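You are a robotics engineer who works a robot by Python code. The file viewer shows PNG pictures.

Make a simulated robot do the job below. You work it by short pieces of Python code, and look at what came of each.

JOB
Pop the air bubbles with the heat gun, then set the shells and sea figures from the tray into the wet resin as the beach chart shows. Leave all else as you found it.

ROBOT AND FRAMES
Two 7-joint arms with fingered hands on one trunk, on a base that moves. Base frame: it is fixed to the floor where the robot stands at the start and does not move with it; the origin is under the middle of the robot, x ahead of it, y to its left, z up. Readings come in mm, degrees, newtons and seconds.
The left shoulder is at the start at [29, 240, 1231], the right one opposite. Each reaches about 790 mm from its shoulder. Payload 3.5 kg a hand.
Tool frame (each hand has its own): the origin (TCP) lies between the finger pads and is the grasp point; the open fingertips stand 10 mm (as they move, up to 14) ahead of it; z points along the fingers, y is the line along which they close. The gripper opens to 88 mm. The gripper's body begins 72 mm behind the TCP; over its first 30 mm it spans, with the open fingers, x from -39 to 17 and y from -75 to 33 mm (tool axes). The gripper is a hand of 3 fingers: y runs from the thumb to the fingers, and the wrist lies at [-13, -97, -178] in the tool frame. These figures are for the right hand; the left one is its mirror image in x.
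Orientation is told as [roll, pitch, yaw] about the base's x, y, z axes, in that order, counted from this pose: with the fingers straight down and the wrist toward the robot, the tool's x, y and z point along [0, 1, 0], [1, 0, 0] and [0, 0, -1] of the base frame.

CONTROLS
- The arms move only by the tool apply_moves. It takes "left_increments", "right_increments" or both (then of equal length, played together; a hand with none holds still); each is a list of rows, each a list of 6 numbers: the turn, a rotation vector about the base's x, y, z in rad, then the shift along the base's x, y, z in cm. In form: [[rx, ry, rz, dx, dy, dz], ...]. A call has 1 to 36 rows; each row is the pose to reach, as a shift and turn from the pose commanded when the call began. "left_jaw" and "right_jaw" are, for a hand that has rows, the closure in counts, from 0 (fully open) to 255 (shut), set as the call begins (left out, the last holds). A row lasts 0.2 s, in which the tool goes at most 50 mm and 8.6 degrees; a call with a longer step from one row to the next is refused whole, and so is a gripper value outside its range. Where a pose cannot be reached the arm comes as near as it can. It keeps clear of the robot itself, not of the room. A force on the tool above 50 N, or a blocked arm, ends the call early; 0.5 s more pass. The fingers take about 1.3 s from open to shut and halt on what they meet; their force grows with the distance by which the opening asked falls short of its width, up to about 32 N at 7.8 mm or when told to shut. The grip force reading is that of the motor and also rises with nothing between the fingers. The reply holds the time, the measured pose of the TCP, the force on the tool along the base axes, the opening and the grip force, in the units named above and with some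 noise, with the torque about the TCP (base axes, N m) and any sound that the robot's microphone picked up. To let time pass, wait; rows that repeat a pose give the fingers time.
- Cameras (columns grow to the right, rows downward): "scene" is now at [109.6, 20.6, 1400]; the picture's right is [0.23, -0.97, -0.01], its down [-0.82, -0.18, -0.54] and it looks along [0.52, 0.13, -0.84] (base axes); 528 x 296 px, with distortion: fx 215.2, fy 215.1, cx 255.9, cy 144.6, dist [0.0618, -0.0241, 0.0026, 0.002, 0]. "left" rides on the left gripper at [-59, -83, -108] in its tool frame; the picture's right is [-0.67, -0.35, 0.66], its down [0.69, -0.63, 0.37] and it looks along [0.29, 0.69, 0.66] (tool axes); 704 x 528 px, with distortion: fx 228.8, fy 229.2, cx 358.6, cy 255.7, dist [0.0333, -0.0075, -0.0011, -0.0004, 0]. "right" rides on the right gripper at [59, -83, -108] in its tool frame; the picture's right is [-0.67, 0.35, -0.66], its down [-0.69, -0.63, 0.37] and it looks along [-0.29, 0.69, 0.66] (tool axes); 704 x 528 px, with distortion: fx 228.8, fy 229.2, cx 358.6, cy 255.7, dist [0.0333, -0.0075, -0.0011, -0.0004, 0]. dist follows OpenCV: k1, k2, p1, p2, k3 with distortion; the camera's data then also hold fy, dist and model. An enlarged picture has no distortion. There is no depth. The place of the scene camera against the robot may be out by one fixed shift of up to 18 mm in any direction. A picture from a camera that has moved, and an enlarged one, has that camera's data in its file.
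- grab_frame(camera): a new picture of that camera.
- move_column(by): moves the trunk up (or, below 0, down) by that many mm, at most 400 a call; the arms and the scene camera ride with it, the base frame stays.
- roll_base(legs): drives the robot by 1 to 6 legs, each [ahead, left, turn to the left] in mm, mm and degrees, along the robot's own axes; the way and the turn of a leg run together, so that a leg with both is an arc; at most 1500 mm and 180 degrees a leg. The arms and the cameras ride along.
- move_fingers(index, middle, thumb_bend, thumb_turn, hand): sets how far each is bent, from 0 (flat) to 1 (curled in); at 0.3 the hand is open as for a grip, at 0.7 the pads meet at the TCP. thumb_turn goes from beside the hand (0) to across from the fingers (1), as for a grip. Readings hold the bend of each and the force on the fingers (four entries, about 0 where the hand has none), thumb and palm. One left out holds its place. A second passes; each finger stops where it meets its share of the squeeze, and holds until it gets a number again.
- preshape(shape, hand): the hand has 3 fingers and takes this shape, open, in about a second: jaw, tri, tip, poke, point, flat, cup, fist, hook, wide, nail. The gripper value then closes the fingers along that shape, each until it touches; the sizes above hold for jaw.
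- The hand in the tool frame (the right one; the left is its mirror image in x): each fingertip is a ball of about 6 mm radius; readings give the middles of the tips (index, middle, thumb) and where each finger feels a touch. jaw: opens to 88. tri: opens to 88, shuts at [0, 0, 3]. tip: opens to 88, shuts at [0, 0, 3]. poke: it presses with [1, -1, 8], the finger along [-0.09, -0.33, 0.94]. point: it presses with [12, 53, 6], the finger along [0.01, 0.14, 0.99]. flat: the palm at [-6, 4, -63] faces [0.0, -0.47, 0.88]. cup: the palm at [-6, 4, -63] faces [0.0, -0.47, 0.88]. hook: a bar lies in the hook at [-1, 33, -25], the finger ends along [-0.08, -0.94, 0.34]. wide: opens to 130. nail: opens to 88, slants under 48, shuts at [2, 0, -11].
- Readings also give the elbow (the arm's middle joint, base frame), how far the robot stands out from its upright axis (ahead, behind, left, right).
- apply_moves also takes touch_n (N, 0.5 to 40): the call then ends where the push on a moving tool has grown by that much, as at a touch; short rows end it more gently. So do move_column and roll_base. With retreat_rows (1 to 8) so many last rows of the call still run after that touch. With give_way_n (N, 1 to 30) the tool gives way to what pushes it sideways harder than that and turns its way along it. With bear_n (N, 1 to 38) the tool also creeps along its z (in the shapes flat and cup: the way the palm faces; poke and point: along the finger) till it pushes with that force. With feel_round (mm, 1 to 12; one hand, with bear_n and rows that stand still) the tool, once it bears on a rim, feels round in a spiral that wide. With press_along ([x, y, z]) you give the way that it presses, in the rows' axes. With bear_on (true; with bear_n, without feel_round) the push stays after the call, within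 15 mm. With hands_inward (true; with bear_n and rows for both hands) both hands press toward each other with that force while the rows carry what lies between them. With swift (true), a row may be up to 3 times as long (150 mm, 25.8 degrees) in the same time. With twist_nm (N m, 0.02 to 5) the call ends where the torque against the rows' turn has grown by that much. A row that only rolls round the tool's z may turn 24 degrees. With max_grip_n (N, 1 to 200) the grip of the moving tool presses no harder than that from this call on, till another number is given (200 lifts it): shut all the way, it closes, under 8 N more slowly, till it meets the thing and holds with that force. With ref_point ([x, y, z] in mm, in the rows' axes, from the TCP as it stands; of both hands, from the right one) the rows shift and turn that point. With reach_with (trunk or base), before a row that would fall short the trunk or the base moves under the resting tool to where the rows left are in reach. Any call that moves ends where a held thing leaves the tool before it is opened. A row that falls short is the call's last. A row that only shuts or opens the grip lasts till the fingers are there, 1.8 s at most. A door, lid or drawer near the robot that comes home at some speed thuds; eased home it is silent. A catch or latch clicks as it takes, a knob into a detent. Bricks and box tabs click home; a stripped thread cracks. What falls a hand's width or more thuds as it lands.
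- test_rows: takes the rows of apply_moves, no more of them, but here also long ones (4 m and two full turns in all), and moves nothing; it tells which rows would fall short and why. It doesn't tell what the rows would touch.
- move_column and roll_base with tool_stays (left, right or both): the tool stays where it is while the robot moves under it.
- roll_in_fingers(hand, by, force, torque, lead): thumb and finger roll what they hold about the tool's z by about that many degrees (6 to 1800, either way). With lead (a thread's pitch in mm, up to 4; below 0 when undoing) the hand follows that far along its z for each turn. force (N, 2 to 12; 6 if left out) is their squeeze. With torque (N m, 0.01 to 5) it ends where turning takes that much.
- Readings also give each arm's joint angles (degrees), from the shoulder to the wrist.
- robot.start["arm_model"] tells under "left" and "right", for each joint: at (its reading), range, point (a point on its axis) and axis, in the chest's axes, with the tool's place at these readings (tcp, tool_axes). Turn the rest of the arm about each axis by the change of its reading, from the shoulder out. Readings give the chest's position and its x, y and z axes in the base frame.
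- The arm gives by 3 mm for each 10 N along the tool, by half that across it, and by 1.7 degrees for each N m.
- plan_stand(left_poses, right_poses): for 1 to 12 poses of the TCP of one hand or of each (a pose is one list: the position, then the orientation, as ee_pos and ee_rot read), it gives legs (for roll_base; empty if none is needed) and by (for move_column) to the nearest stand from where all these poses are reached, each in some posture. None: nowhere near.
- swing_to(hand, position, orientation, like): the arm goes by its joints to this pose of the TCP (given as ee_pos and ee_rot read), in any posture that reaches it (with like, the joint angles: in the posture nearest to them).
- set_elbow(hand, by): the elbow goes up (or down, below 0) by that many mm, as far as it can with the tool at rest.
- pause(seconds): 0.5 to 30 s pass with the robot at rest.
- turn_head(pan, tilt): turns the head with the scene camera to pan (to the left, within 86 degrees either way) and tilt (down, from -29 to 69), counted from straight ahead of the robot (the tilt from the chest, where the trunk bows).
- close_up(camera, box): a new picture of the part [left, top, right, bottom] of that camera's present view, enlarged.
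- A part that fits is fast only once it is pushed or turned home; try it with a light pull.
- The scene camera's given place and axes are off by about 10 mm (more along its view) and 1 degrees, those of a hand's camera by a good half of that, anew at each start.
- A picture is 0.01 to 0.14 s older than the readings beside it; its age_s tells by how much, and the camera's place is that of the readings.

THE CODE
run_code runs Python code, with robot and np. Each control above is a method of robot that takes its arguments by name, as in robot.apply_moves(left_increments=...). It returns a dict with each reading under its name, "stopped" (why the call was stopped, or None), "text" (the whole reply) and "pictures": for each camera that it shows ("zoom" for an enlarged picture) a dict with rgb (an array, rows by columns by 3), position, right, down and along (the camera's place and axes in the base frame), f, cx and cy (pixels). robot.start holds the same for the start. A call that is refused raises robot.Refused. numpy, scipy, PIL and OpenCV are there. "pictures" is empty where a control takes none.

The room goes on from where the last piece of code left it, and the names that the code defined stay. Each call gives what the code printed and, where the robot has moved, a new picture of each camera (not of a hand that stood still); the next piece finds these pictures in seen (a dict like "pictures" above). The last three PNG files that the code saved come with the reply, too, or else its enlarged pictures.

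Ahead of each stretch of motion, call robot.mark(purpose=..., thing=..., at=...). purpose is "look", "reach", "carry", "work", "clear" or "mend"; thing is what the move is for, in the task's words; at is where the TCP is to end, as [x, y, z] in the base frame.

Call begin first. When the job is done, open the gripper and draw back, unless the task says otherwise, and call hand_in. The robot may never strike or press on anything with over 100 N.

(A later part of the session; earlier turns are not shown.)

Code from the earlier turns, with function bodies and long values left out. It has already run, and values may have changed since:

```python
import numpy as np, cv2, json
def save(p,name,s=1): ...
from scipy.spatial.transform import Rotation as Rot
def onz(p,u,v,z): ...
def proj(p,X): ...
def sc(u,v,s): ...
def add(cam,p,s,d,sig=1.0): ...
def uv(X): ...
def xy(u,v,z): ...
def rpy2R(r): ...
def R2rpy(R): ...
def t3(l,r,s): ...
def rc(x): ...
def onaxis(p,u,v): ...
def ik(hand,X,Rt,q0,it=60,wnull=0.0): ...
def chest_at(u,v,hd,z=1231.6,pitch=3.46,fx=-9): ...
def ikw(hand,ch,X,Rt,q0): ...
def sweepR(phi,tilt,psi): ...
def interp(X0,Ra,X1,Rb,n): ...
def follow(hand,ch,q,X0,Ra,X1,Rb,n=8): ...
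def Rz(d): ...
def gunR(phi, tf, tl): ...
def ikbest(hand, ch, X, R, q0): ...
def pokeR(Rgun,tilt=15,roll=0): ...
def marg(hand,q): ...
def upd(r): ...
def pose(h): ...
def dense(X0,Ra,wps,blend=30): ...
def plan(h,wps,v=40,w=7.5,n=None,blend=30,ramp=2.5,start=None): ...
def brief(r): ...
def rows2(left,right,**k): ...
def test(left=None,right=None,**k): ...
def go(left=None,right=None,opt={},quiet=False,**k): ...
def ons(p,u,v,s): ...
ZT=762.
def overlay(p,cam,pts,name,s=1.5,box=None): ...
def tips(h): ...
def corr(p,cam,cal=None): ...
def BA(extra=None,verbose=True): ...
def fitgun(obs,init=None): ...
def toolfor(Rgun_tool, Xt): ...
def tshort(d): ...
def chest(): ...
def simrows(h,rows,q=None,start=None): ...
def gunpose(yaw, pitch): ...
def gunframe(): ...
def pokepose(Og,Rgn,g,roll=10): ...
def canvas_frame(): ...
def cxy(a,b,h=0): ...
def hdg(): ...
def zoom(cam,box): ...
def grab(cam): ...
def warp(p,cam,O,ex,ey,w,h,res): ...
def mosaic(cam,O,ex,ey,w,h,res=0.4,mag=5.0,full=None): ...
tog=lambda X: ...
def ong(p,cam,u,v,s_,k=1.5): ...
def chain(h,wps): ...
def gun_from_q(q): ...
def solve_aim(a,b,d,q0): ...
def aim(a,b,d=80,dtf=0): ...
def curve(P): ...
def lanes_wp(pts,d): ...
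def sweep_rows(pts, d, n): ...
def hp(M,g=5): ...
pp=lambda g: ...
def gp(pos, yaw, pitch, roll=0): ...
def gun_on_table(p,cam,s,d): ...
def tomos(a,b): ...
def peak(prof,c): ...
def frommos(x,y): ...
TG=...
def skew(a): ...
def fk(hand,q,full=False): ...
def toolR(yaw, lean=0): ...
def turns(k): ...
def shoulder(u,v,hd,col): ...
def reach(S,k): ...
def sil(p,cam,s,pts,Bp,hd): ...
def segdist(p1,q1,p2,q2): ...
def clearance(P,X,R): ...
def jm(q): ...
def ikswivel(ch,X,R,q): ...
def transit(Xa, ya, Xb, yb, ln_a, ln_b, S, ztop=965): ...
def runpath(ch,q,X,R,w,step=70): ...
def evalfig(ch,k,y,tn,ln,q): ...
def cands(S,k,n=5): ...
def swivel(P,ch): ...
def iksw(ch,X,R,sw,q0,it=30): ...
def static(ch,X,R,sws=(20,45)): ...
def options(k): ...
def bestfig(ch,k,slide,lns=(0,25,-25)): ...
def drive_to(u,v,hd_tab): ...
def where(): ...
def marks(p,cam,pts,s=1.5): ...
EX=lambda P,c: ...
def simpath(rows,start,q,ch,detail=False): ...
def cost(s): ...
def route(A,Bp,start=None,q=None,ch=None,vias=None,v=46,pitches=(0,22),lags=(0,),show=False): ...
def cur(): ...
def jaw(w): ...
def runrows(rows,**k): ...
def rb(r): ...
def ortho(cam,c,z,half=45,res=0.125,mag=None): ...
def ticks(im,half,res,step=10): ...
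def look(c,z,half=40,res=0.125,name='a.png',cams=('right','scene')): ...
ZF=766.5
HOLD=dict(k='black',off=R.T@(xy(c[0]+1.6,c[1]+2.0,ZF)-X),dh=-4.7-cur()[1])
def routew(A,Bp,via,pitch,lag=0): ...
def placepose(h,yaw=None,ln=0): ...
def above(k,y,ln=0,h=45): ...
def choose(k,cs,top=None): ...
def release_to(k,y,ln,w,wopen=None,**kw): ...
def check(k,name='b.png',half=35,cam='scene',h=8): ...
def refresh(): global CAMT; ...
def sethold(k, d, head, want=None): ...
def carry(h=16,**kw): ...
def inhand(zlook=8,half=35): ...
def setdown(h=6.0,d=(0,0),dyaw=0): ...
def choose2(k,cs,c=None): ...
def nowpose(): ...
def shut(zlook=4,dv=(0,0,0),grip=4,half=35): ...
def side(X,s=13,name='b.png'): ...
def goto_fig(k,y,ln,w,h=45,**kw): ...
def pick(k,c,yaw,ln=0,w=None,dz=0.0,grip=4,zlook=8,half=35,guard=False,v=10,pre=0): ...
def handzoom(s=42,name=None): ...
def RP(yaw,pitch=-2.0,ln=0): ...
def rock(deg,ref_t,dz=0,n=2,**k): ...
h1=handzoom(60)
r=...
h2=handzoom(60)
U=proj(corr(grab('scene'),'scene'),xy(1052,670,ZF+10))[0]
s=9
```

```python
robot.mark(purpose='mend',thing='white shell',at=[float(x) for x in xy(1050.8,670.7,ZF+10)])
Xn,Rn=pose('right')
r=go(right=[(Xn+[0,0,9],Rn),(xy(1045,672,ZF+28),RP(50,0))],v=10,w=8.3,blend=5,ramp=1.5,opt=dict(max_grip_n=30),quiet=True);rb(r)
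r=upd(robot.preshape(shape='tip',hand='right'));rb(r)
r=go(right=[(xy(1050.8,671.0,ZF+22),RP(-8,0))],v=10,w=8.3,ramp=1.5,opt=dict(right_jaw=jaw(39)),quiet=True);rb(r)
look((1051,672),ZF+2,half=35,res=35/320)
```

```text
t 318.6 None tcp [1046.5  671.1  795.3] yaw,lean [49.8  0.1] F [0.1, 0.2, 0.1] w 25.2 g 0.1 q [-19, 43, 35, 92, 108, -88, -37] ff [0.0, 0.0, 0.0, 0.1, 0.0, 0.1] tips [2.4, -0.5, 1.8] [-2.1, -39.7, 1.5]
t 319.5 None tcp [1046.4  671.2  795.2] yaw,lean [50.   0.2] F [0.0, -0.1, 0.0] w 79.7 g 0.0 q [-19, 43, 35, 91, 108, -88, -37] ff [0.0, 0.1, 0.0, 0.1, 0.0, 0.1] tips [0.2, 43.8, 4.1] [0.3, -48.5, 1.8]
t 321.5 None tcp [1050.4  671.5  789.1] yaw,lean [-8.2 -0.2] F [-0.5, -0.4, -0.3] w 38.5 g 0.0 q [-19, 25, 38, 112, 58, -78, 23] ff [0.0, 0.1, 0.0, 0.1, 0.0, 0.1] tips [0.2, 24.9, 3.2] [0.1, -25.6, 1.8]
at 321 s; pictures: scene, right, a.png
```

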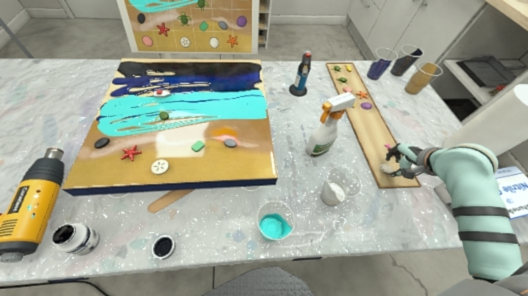

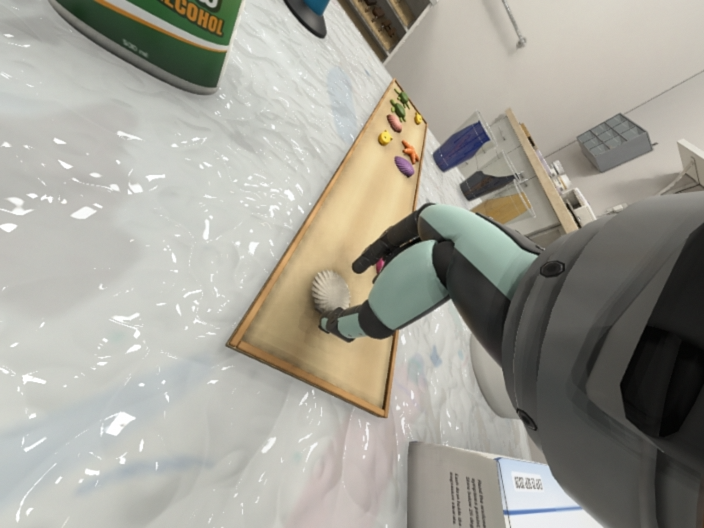

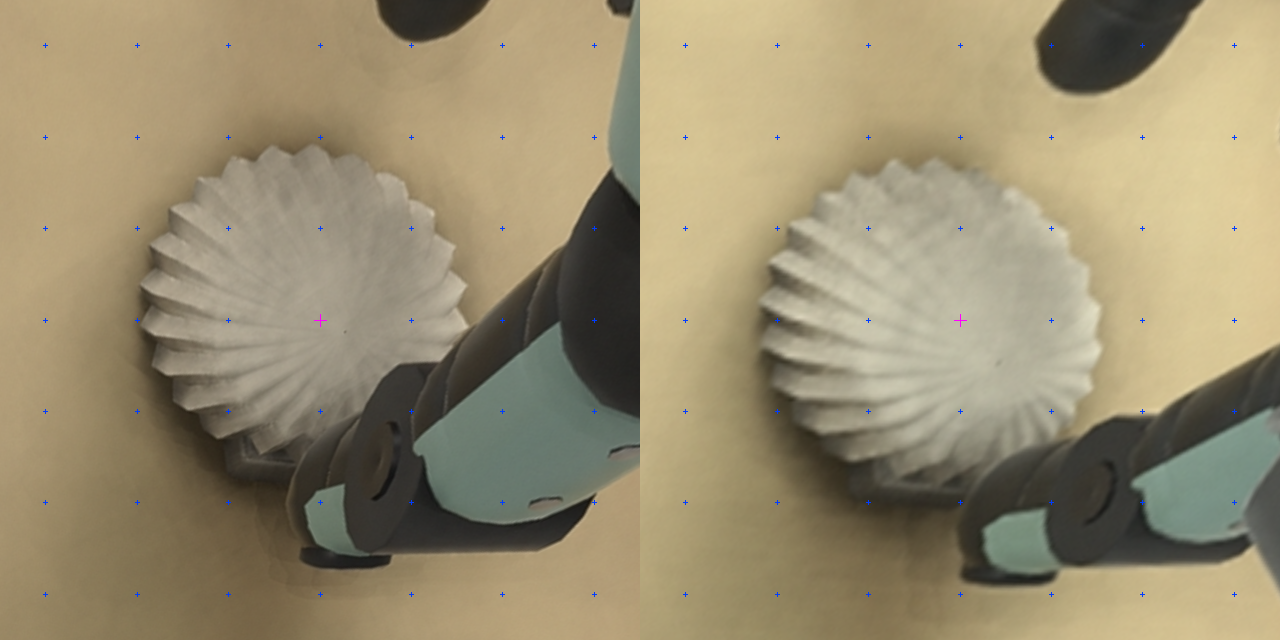

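```python
def tip_up(hinge,head,yaw,tilt=12,grip=2.5):
    # hinge: middle of the hinge's rear edge; head: direction to the lip
    e=np.array([np.cos(np.radians(head)),np.sin(np.radians(head))]);m=np.array(hinge)+16.2*e
    Rt=RP(yaw,0);Xk=xy(m[0],m[1],ZF+7.3)-Rt@np.array([0,-.4,3.])
    r=go(right=[(Xk,Rt)],v=5,w=5,ramp=2,opt=dict(max_grip_n=grip),quiet=True);rb(r)
    dv=(Xk-pose('right')[0])/10*.6
    r=upd(robot.apply_moves(right_increments=[[0,0,0,*map(float,dv)]]*2,right_jaw=255,max_grip_n=grip));rb(r)
    if min(r['right_finger forces'][0],r['right_finger forces'][4])<1.0: r=upd(robot.pause(seconds=0.5));rb(r)
    X,R=pose('right');s=1 if np.dot(uv(R[:,1])[:2],e)>0 else -1
    ref=R@np.array([0,s*21,10.]);rows=[]
    for f in(.2,.55,.85,1):
        rv=R[:,0]*np.radians(s*tilt*f);sh=(ref-Rot.from_rotvec(rv).as_matrix()@ref+[0,0,.5*f])/10;rows.append([*map(float,rv),*map(float,sh)])
    r=upd(robot.apply_moves(right_increments=rows));rb(r);print([uv(t) for t in tips('right')])
    return r
def scz(X,s=9,name='c.png'):
    U=proj(corr(grab('scene'),'scene'),X)[0];save(zoom('scene',[U[0]-s*1.78,U[1]-s,U[0]+s*1.78,U[1]+s]),name,2)
r=tip_up((1047.6,655.4),84,-6)
look((1049,672),ZF+2,half=35,res=35/320);scz(xy(1049,670,ZF+8));handzoom(50,'b.png');
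```

```text
t 322.4 None tcp [1049.5  672.9  776.8] yaw,lean [-5.9 -0.1] F [0.5, 0.2, -0.1] w 38.5 g 0.0 q [-19, 24, 37, 109, 58, -75, 19] ff [0.0, 0.1, 0.0, 0.0, 0.1, 0.1] tips [0.2, 24.9, 3.2] [0.1, -25.6, 1.8]
t 323.5 None tcp [1049.6  672.7  777.3] yaw,lean [-5.8 -0. ] F [-0.4, -0.4, 1.3] w 30.4 g 2.6 q [-19, 25, 37, 109, 58, -75, 19] ff [2.0, 0.1, 0.1, 0.0, 2.0, 0.1] tips [0.4, 21.5, 3.7] [0.5, -19.9, 2.5] right_touch: [[-1.0, 20.2, 6.6], -, [-0.1, -15.0, 3.0]]
t 324.8 None tcp [1049.5  672.8  781.1] yaw,lean [-5.8  0.1] F [0.8, 1.0, 4.1] w 31.0 g 2.1 q [-16, 33, 35, 105, 66, -91, 30] ff [4.8, 0.0, 0.1, 0.0, 1.7, 0.0] tips [-0.3, 20.8, 2.4] [0.5, -19.9, 2.5] right_touch: [[0.6, 21.3, 7.7], -, [-0.1, -15.2, 2.0]]
[array([1051.8,  692.6,  774.5]), array([1056.6,  677.9,  824.1]), array([1047. ,  653. ,  782.8])]
at 325 s; pictures: scene, right, a.png, c.png, b.png
```

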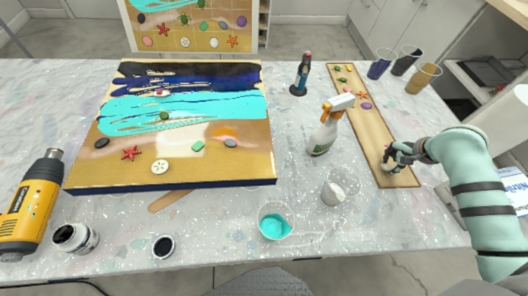

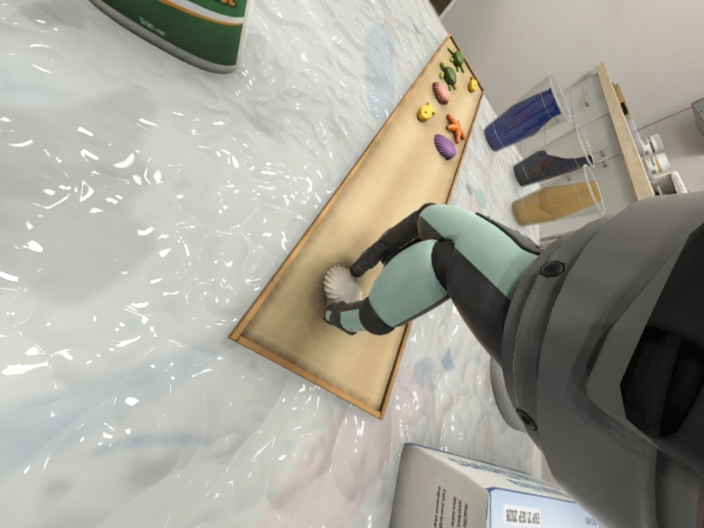

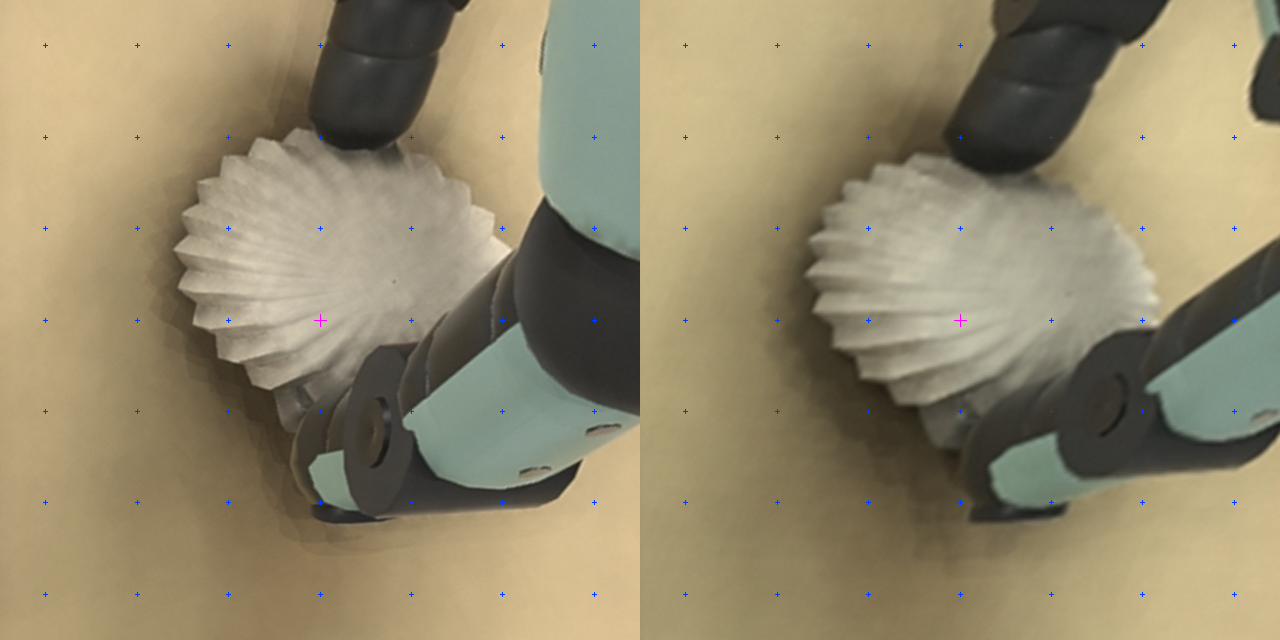

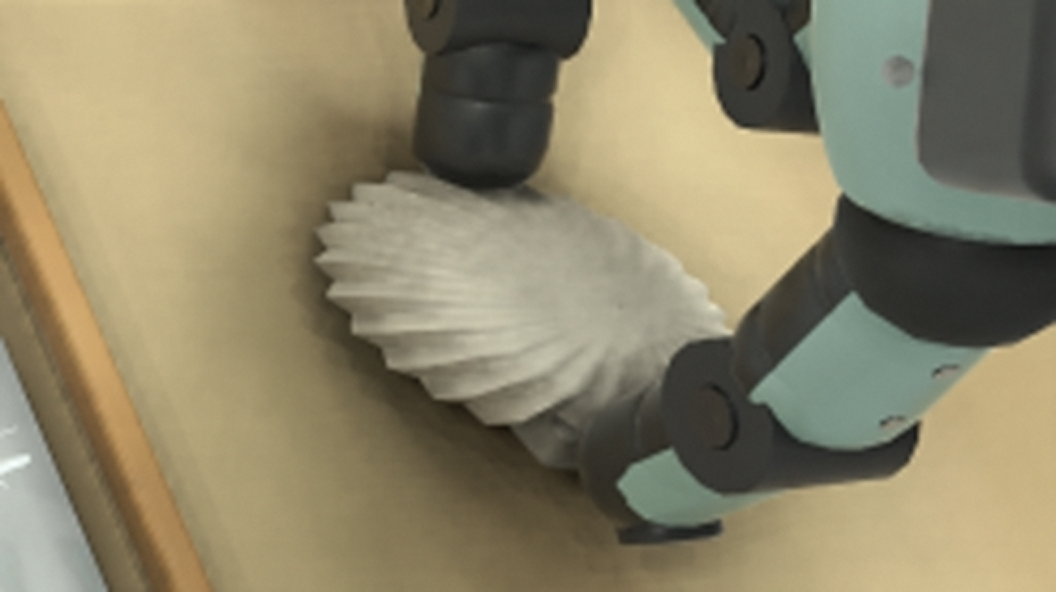

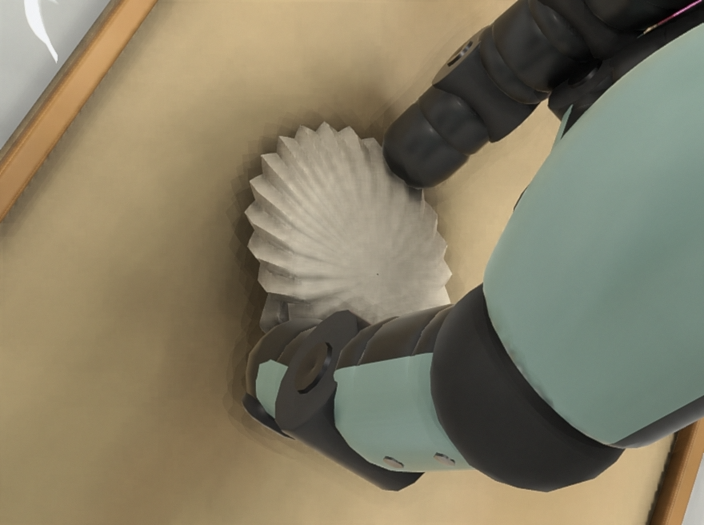

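```python
def prop_rows(lip_to,dyaw,back=7.0,s=1,up=1.0):
    X,R=pose('right');L=X+R@np.array([0,s*20.5,9.]);T_=xy(lip_to[0],lip_to[1],L[2]+up)
    def P(f,b):
        Q=Rot.from_euler('z',dyaw*f,degrees=True).as_matrix()@Rot.from_rotvec(R[:,0]*np.radians(-s*b)).as_matrix()
        p=L+(T_-L)*f;p[2]=T_[2]-up*.6*b/back
        return (p-Q@(L-X),Q@R)
    return plan('right',[(X+[0,0,up],R),P(1,0),P(1,back)],v=12,w=3.5,blend=1,ramp=2)
rows=prop_rows((1046,645.8),6);print(len(rows))
r=runrows(rows);rb(r);print([uv(t) for t in tips('right')])
look((1046,628),ZF+3,half=35,res=35/320);scz(xy(1046,626,ZF+8));handzoom(50,'b.png');
```

```text
8
t 326.8 None tcp [1046.8  626.3  780.1] yaw,lean [0.2 0.1] F [0.2, 0.5, 3.0] w 30.6 g 2.8 q [-25, 24, 39, 114, 67, -80, 14] ff [2.2, 0.1, 0.0, 0.1, 2.2, 0.0] tips [-0.3, 19.9, 2.5] [0.5, -19.9, 2.5] right_touch: [[-0.8, 18.9, 7.7], -, [-0.2, -14.5, 2.4]]
[array([1047. ,  646. ,  775.9]), array([1053.3,  626.8,  823.5]), array([1046.4,  606.3,  779.3])]
at 327 s; pictures: scene, right, a.png, c.png, b.png
```

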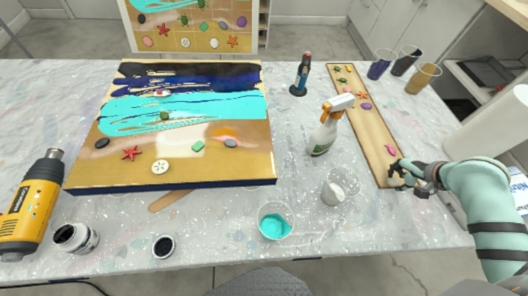

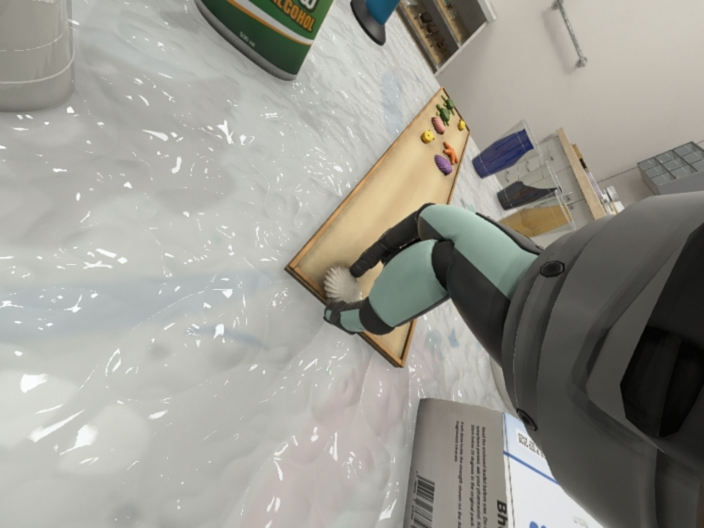

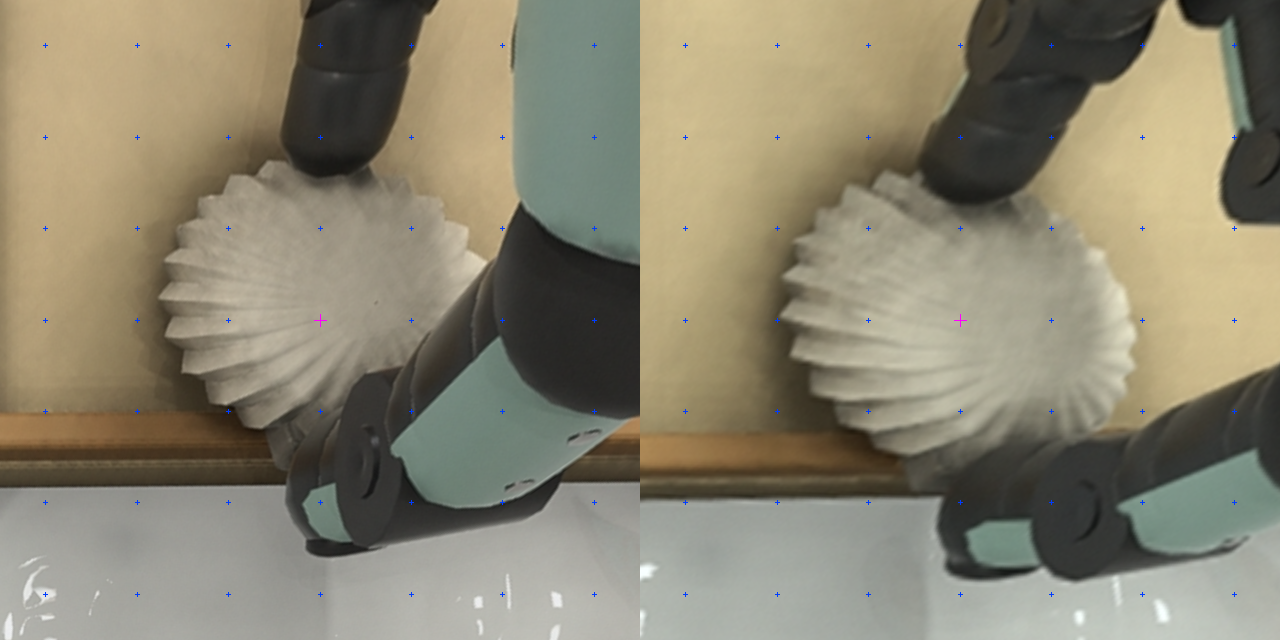

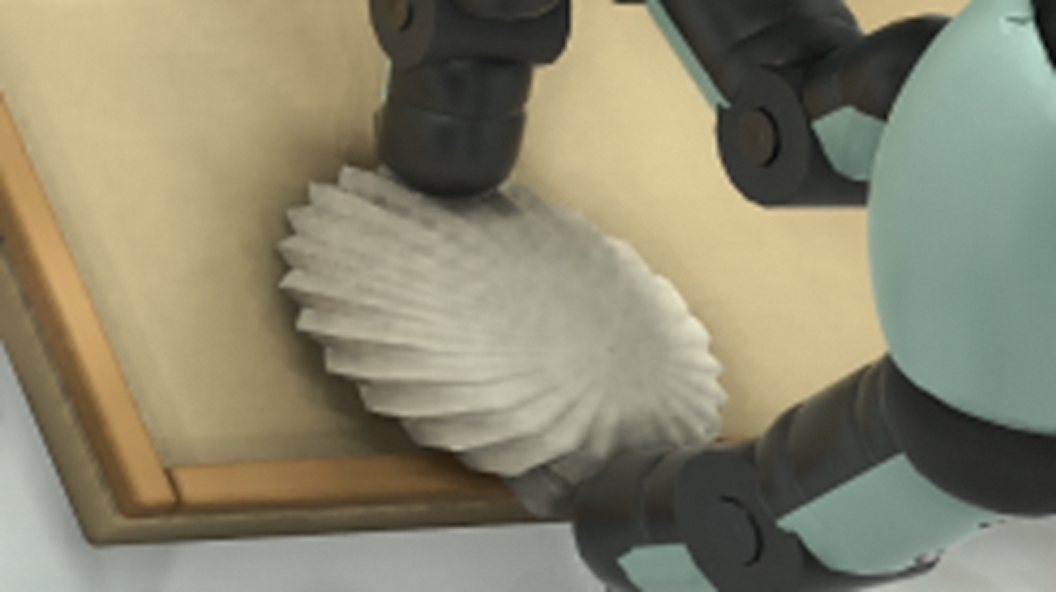

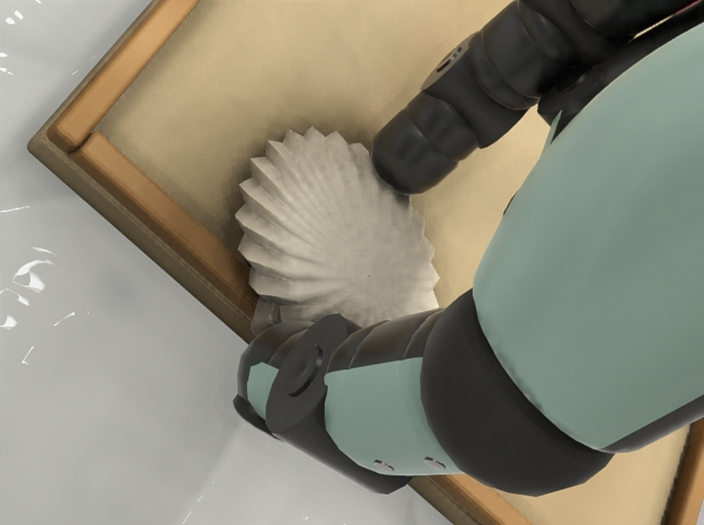

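```python
Xn,Rn=pose('right');cK=(1046.3,627.8)
robot.mark(purpose='reach',thing='white shell',at=[float(x) for x in xy(*cK,ZF+10.5)])
r=upd(robot.apply_moves(right_increments=[[0.]*6],right_jaw=jaw(44),max_grip_n=10));rb(r)
def TP(c,z,R): return (xy(c[0],c[1],z)-R@np.array([0,-.4,3.]),R)
r=go(right=[TP(cK,ZF+17,RP(12,3)),TP(cK,ZF+18,RP(50,1,-4)),TP(cK,ZF+14,RP(90,0,-7))],v=8,w=8.3,ramp=1.5,blend=2,quiet=True);rb(r)
look(cK,ZF+6.8,half=35,res=35/320);scz(xy(1046,626,ZF+8))
```

```text
t 327.7 None tcp [1047.1  626.   778.1] yaw,lean [0.1 0.1] F [-0.5, 0.3, 0.2] w 42.6 g 0.0 q [-25, 24, 38, 113, 67, -80, 14] ff [0.1, 0.0, 0.1, 0.0, 0.1, 0.0] tips [0.5, 28.1, 2.6] [0.2, -28.3, 2.1]
t 330.7 None tcp [1044.3  628.9  783.9] yaw,lean [90.1 -7. ] F [-0.3, 0.5, 0.3] w 43.5 g 0.0 q [-13, 53, 24, 78, 132, -118, -56] ff [0.1, 0.0, 0.0, 0.0, 0.0, 0.0] tips [0.5, 28.1, 2.6] [0.2, -28.3, 2.1]
at 331 s; pictures: scene, right, a.png, c.png
```

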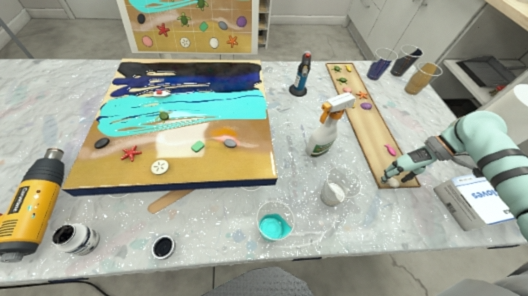

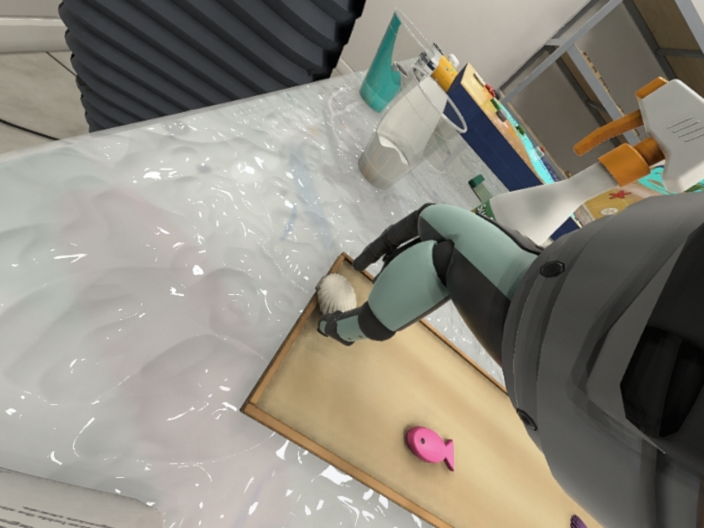

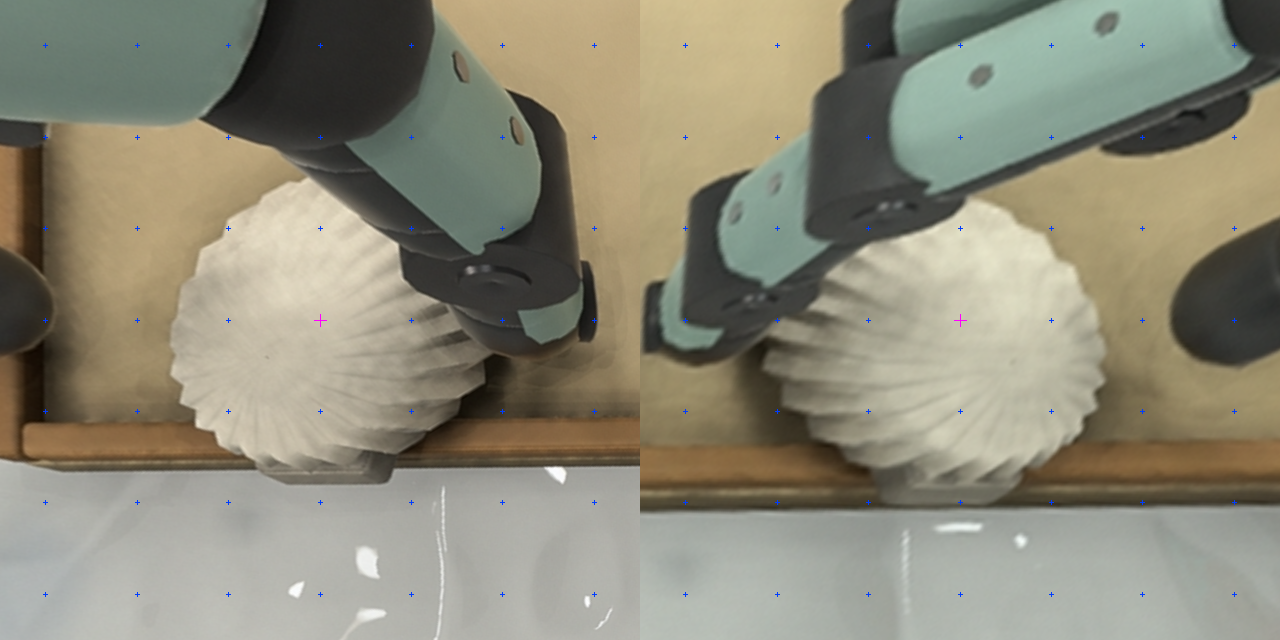

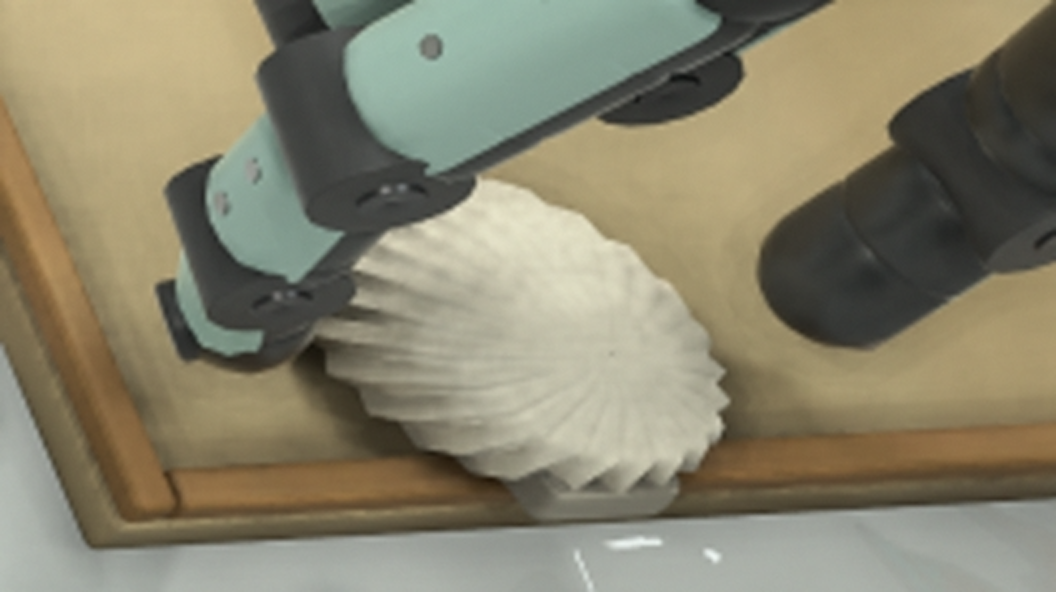

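```python
cK=(1047.0,626.6);Rt=RP(90.5,-0.3,-7)
rows=plan('right',[TP(cK,ZF+6.4,Rt)],v=4,w=3,ramp=1.5);rows+=[rows[-1]]
r=upd(robot.apply_moves(right_increments=rows,right_jaw=jaw(40),bear_n=1));rb(r);print([uv(t) for t in tips('right')])
r=upd(robot.apply_moves(right_increments=[[0.]*6]*2,right_jaw=255,max_grip_n=3));rb(r);print([uv(t) for t in tips('right')])
X,R=pose('right');look(uv(X+R@np.array([0,-0.3,3.0]))[:2],ZF+6.8,half=35,res=35/320);h0=handzoom(50)
Xg,Rg=pose('right')
robot.mark(purpose='carry',thing='white shell',at=[float(x) for x in cxy(*TG['white'][:2],18)])
r=upd(robot.apply_moves(right_increments=[[0,0,0,0,0,z] for z in(.15,.45,.8)]));rb(r)
h1=handzoom(50)
if not r['stopped']:
    r=upd(robot.pause(seconds=1.5));rb(r)
h2=handzoom(50)
save(np.hstack([h1,h2]),'b.png',1)
```

```text
t 332.0 None tcp [1046.9  627.6  775.4] yaw,lean [90.5 -6.9] F [0.6, -0.2, 3.1] w 39.8 g 0.0 q [-12, 52, 24, 76, 132, -118, -58] ff [0.0, 0.0, 0.0, 0.0, 2.8, 0.0] tips [-0.3, 26.5, 2.3] [-0.1, -25.4, 1.7] right_touch: [-, -, [-4.1, -28.2, 9.2]]
[array([1020.4,  627.3,  773.4]), array([1050.3,  639.9,  813.7]), array([1072.3,  627.7,  773.4])]
t 333.3 None tcp [1047.3  627.1  775.5] yaw,lean [90.5 -6.9] F [0.3, -0.5, 3.6] w 30.2 g 3.2 q [-13, 52, 24, 76, 132, -118, -58] ff [2.9, 0.0, 0.0, 0.0, 5.5, 0.0] tips [0.7, 18.7, 3.0] [0.4, -24.9, 1.3] right_touch: [[0.8, 14.6, 2.9], -, [-3.6, -23.6, 6.8]]
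[array([1028.6,  625.9,  772.8]), array([1050.7,  640.3,  818.5]), array([1072.2,  626.8,  774. ])]
t 334.5 None tcp [1047.7  626.4  782.2] yaw,lean [90.4 -7.1] F [0.2, 0.1, -0.3] w 30.6 g 3.1 q [-13, 53, 24, 77, 133, -118, -57] ff [3.2, 0.1, 0.0, 0.2, 3.0, 0.0] tips [0.7, 18.7, 3.0] [0.4, -24.9, 1.3] right_touch: [[-0.2, 15.3, 3.2], -, [0.2, -19.3, 4.0]]
t 336.0 None tcp [1047.8  626.5  782.2] yaw,lean [90.6 -7.1] F [-0.9, 0.0, -0.2] w 30.6 g 3.1 q [-13, 53, 24, 77, 133, -118, -57] ff [3.0, 0.0, 0.0, 0.0, 3.0, 0.0] tips [0.7, 18.7, 3.0] [0.4, -24.9, 1.3] right_touch: [[0.2, 14.5, 3.2], -, [-0.2, -18.7, 3.6]]
at 336 s; pictures: scene, right, a.png, b.png
```

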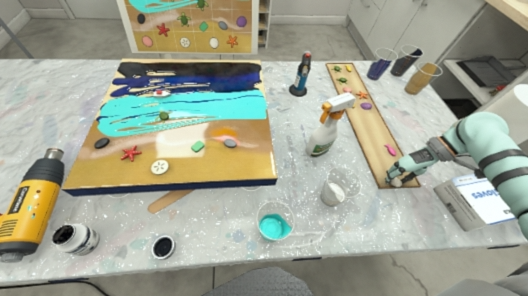

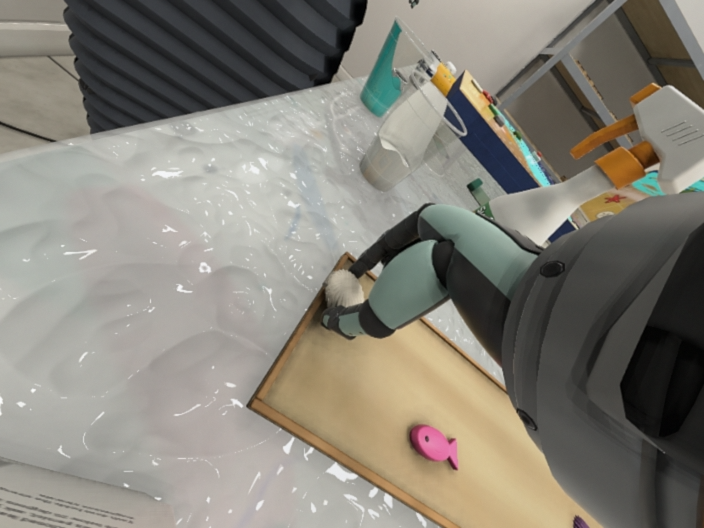

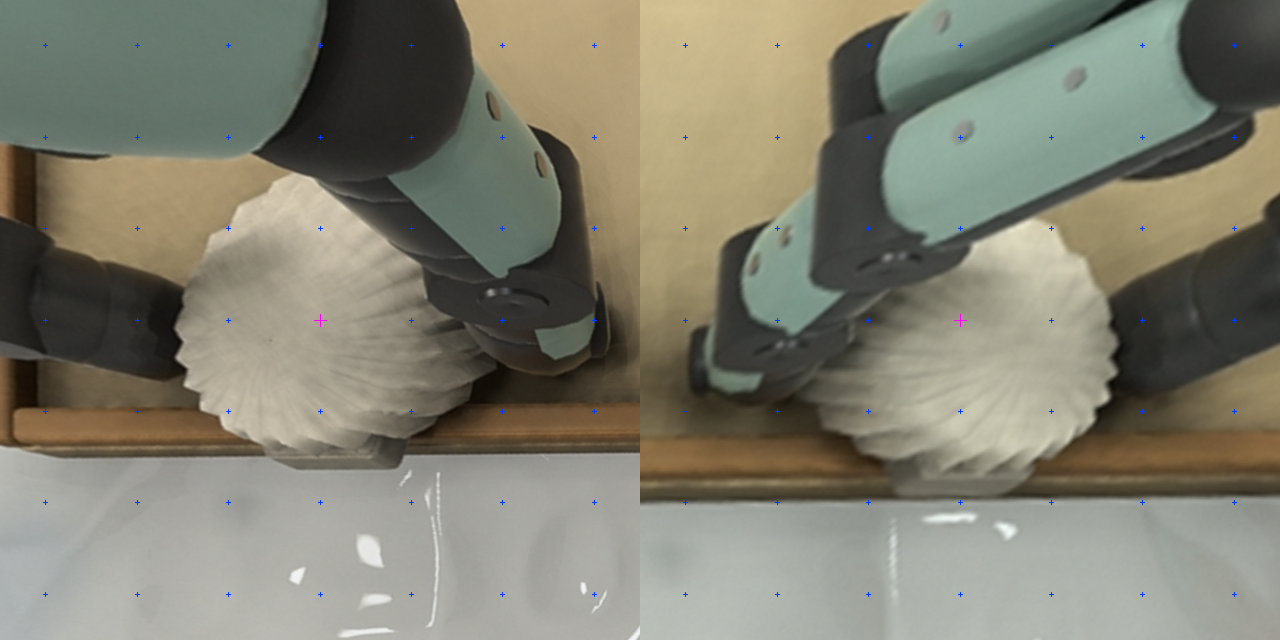

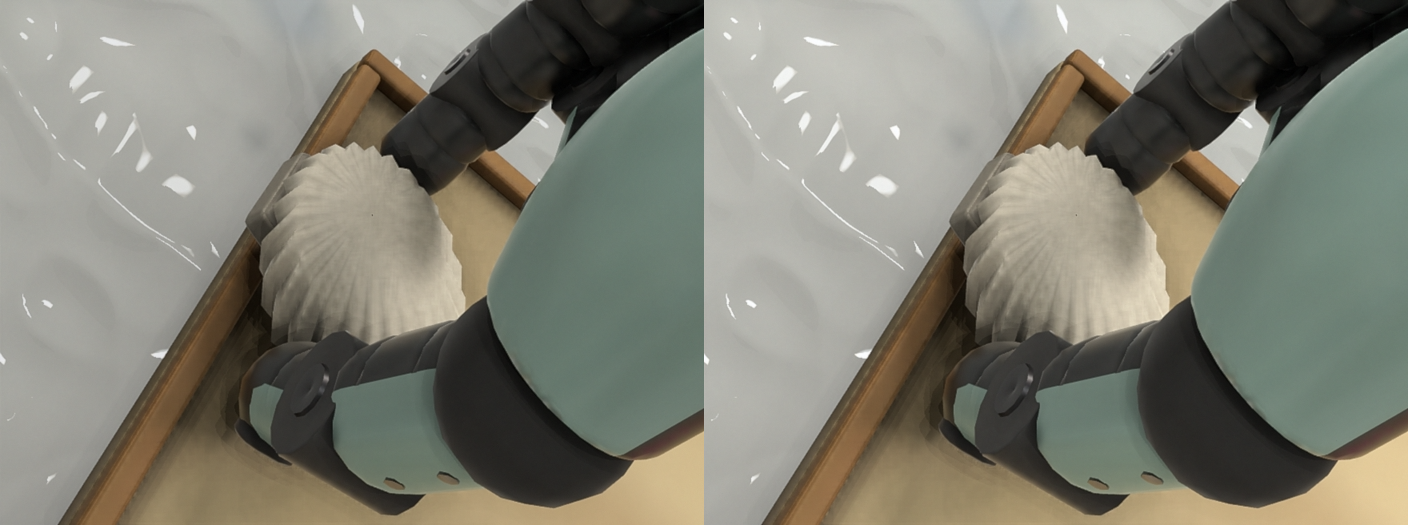

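```python
c=uv(Xg+Rg@np.array([0,-0.3,3.0]))
HOLD.clear();HOLD.update(k='white',off=Rg.T@(xy(c[0]+1.5,c[1]+3.6,ZF+2.0)-Xg),yaw=88.4,ln=-1);print(HOLD)
r=carry(h=18)
inhand(5);side(pose('right')[0]+[0,0,-4],s=19);
```

```text
{'k': 'white', 'off': array([-4. , -1.9,  6.5]), 'yaw': 88.4, 'ln': -1}
16 {'err': np.float64(0.3), 'cl': (41, 'upper', 'cup'), 'jm': (14, 5), 'dq': 12, 'sw': 49, 'j6': 93, 'n': 22} ((850, 905, 975, 915), 0, -0.6)
t 339.2 stopped in row 14 (right hand): the held thing left the tool; the commanded pose is now the measured one tcp [854.4 894.3 977.1] yaw,lean [89.1 -3.5] F [0.9, 0.1, -0.4] w 14.2 g 0.0 q [57, 58, -14, 45, 133, -123, -33] ff [0.0, 0.0, 0.1, 0.0, 0.0, 0.0] tips [0.3, 10.7, 3.7] [-0.2, -14.5, 1.7] heard: thud
predicted [856.4 897.9 970.3] target [548.7 638.4 870. ]
Traceback (most recent call last):
  File "code169", line 4, in <module>
    inhand(5);side(pose('right')[0]+[0,0,-4],s=19);
    ~~~~~~^^^
  File "code90", line 30, in inhand
    U=proj(corr(grab('left'),'left'),X)[0];s=np.clip(13000/np.linalg.norm(X-np.array(LAST['left_ee_pos'])),22,40);save(zoom('left',[U[0]-s*1.33,U[1]-s,U[0]+s*1.33,U[1]+s]),'b.png',1)
                                                                                                                       ~~~~^^^^^^^^^^^^^^^^^^^^^^^^^^^^^^^^^^^^^^^^^^^^^^^^
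  File "code40", line 10, in zoom
    p=dict(robot.close_up(camera=cam,box=[int(b) for b in box])['pictures']['zoom']);p['hd']=hdg();return p
           ~~~~~~~~~~~~~~^^^^^^^^^^^^^^^^^^^^^^^^^^^^^^^^^^^^^^
Refused: -8 is not a number from 0 to 528
at 340 s; pictures: scene, right, a.png
```

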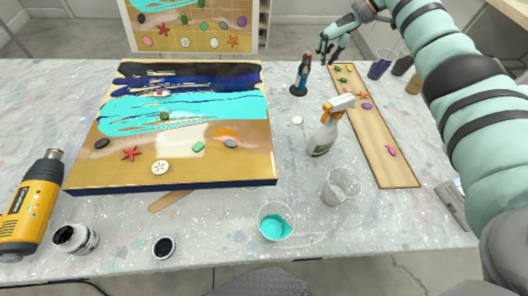

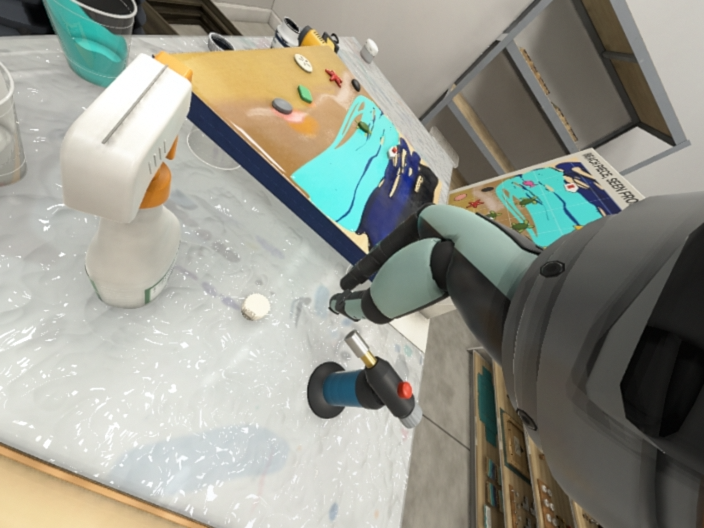

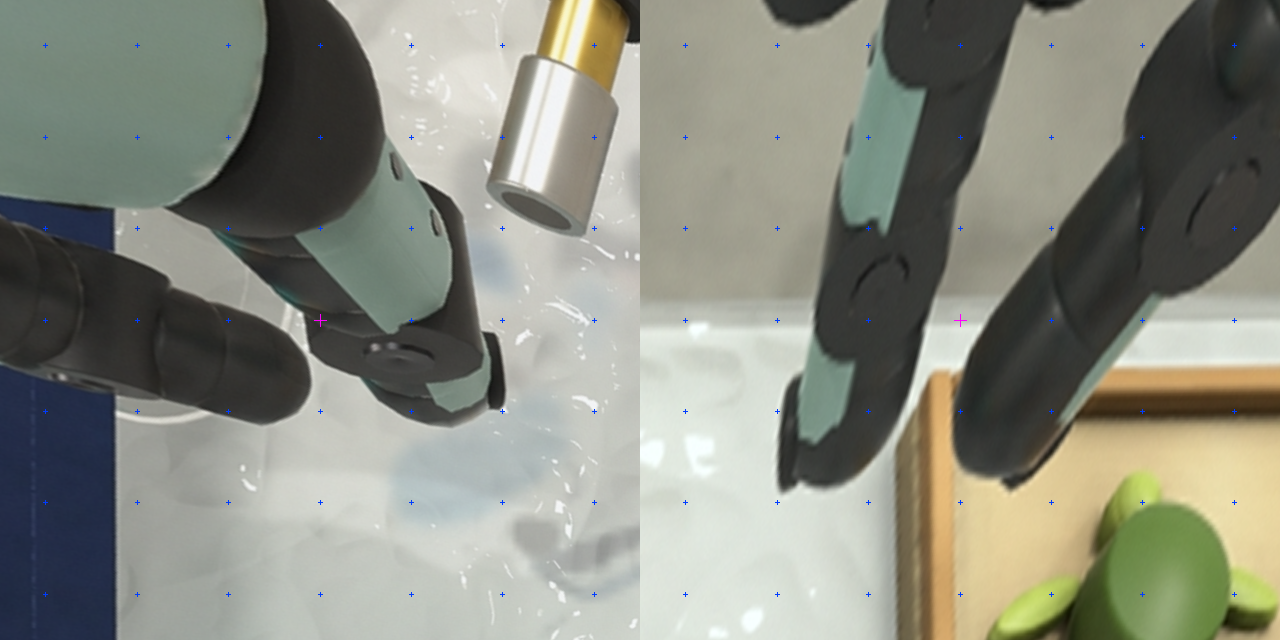

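```python
g=corr(grab('right'),'right');Pd=np.array(onz(g,256,306,ZT+6)).reshape(-1,3)[0];print(uv(Pd))
g=corr(grab('scene'),'scene');Pd2=np.array(onz(g,298,120,ZT+6)).reshape(-1,3)[0];print(uv(Pd2))
cd=uv(Pd)[:2]
look(cd,ZT+6,half=35,res=35/320)
look(cd,ZT,half=160,res=.5,name='b.png')
save(zoom('right',[256-26,306-20,256+26,306+20]),'c.png',1)
```

```text
[820.7 869.5 768. ]
[818.3 868.9 768. ]
at 340 s; pictures: a.png, b.png, c.png
```

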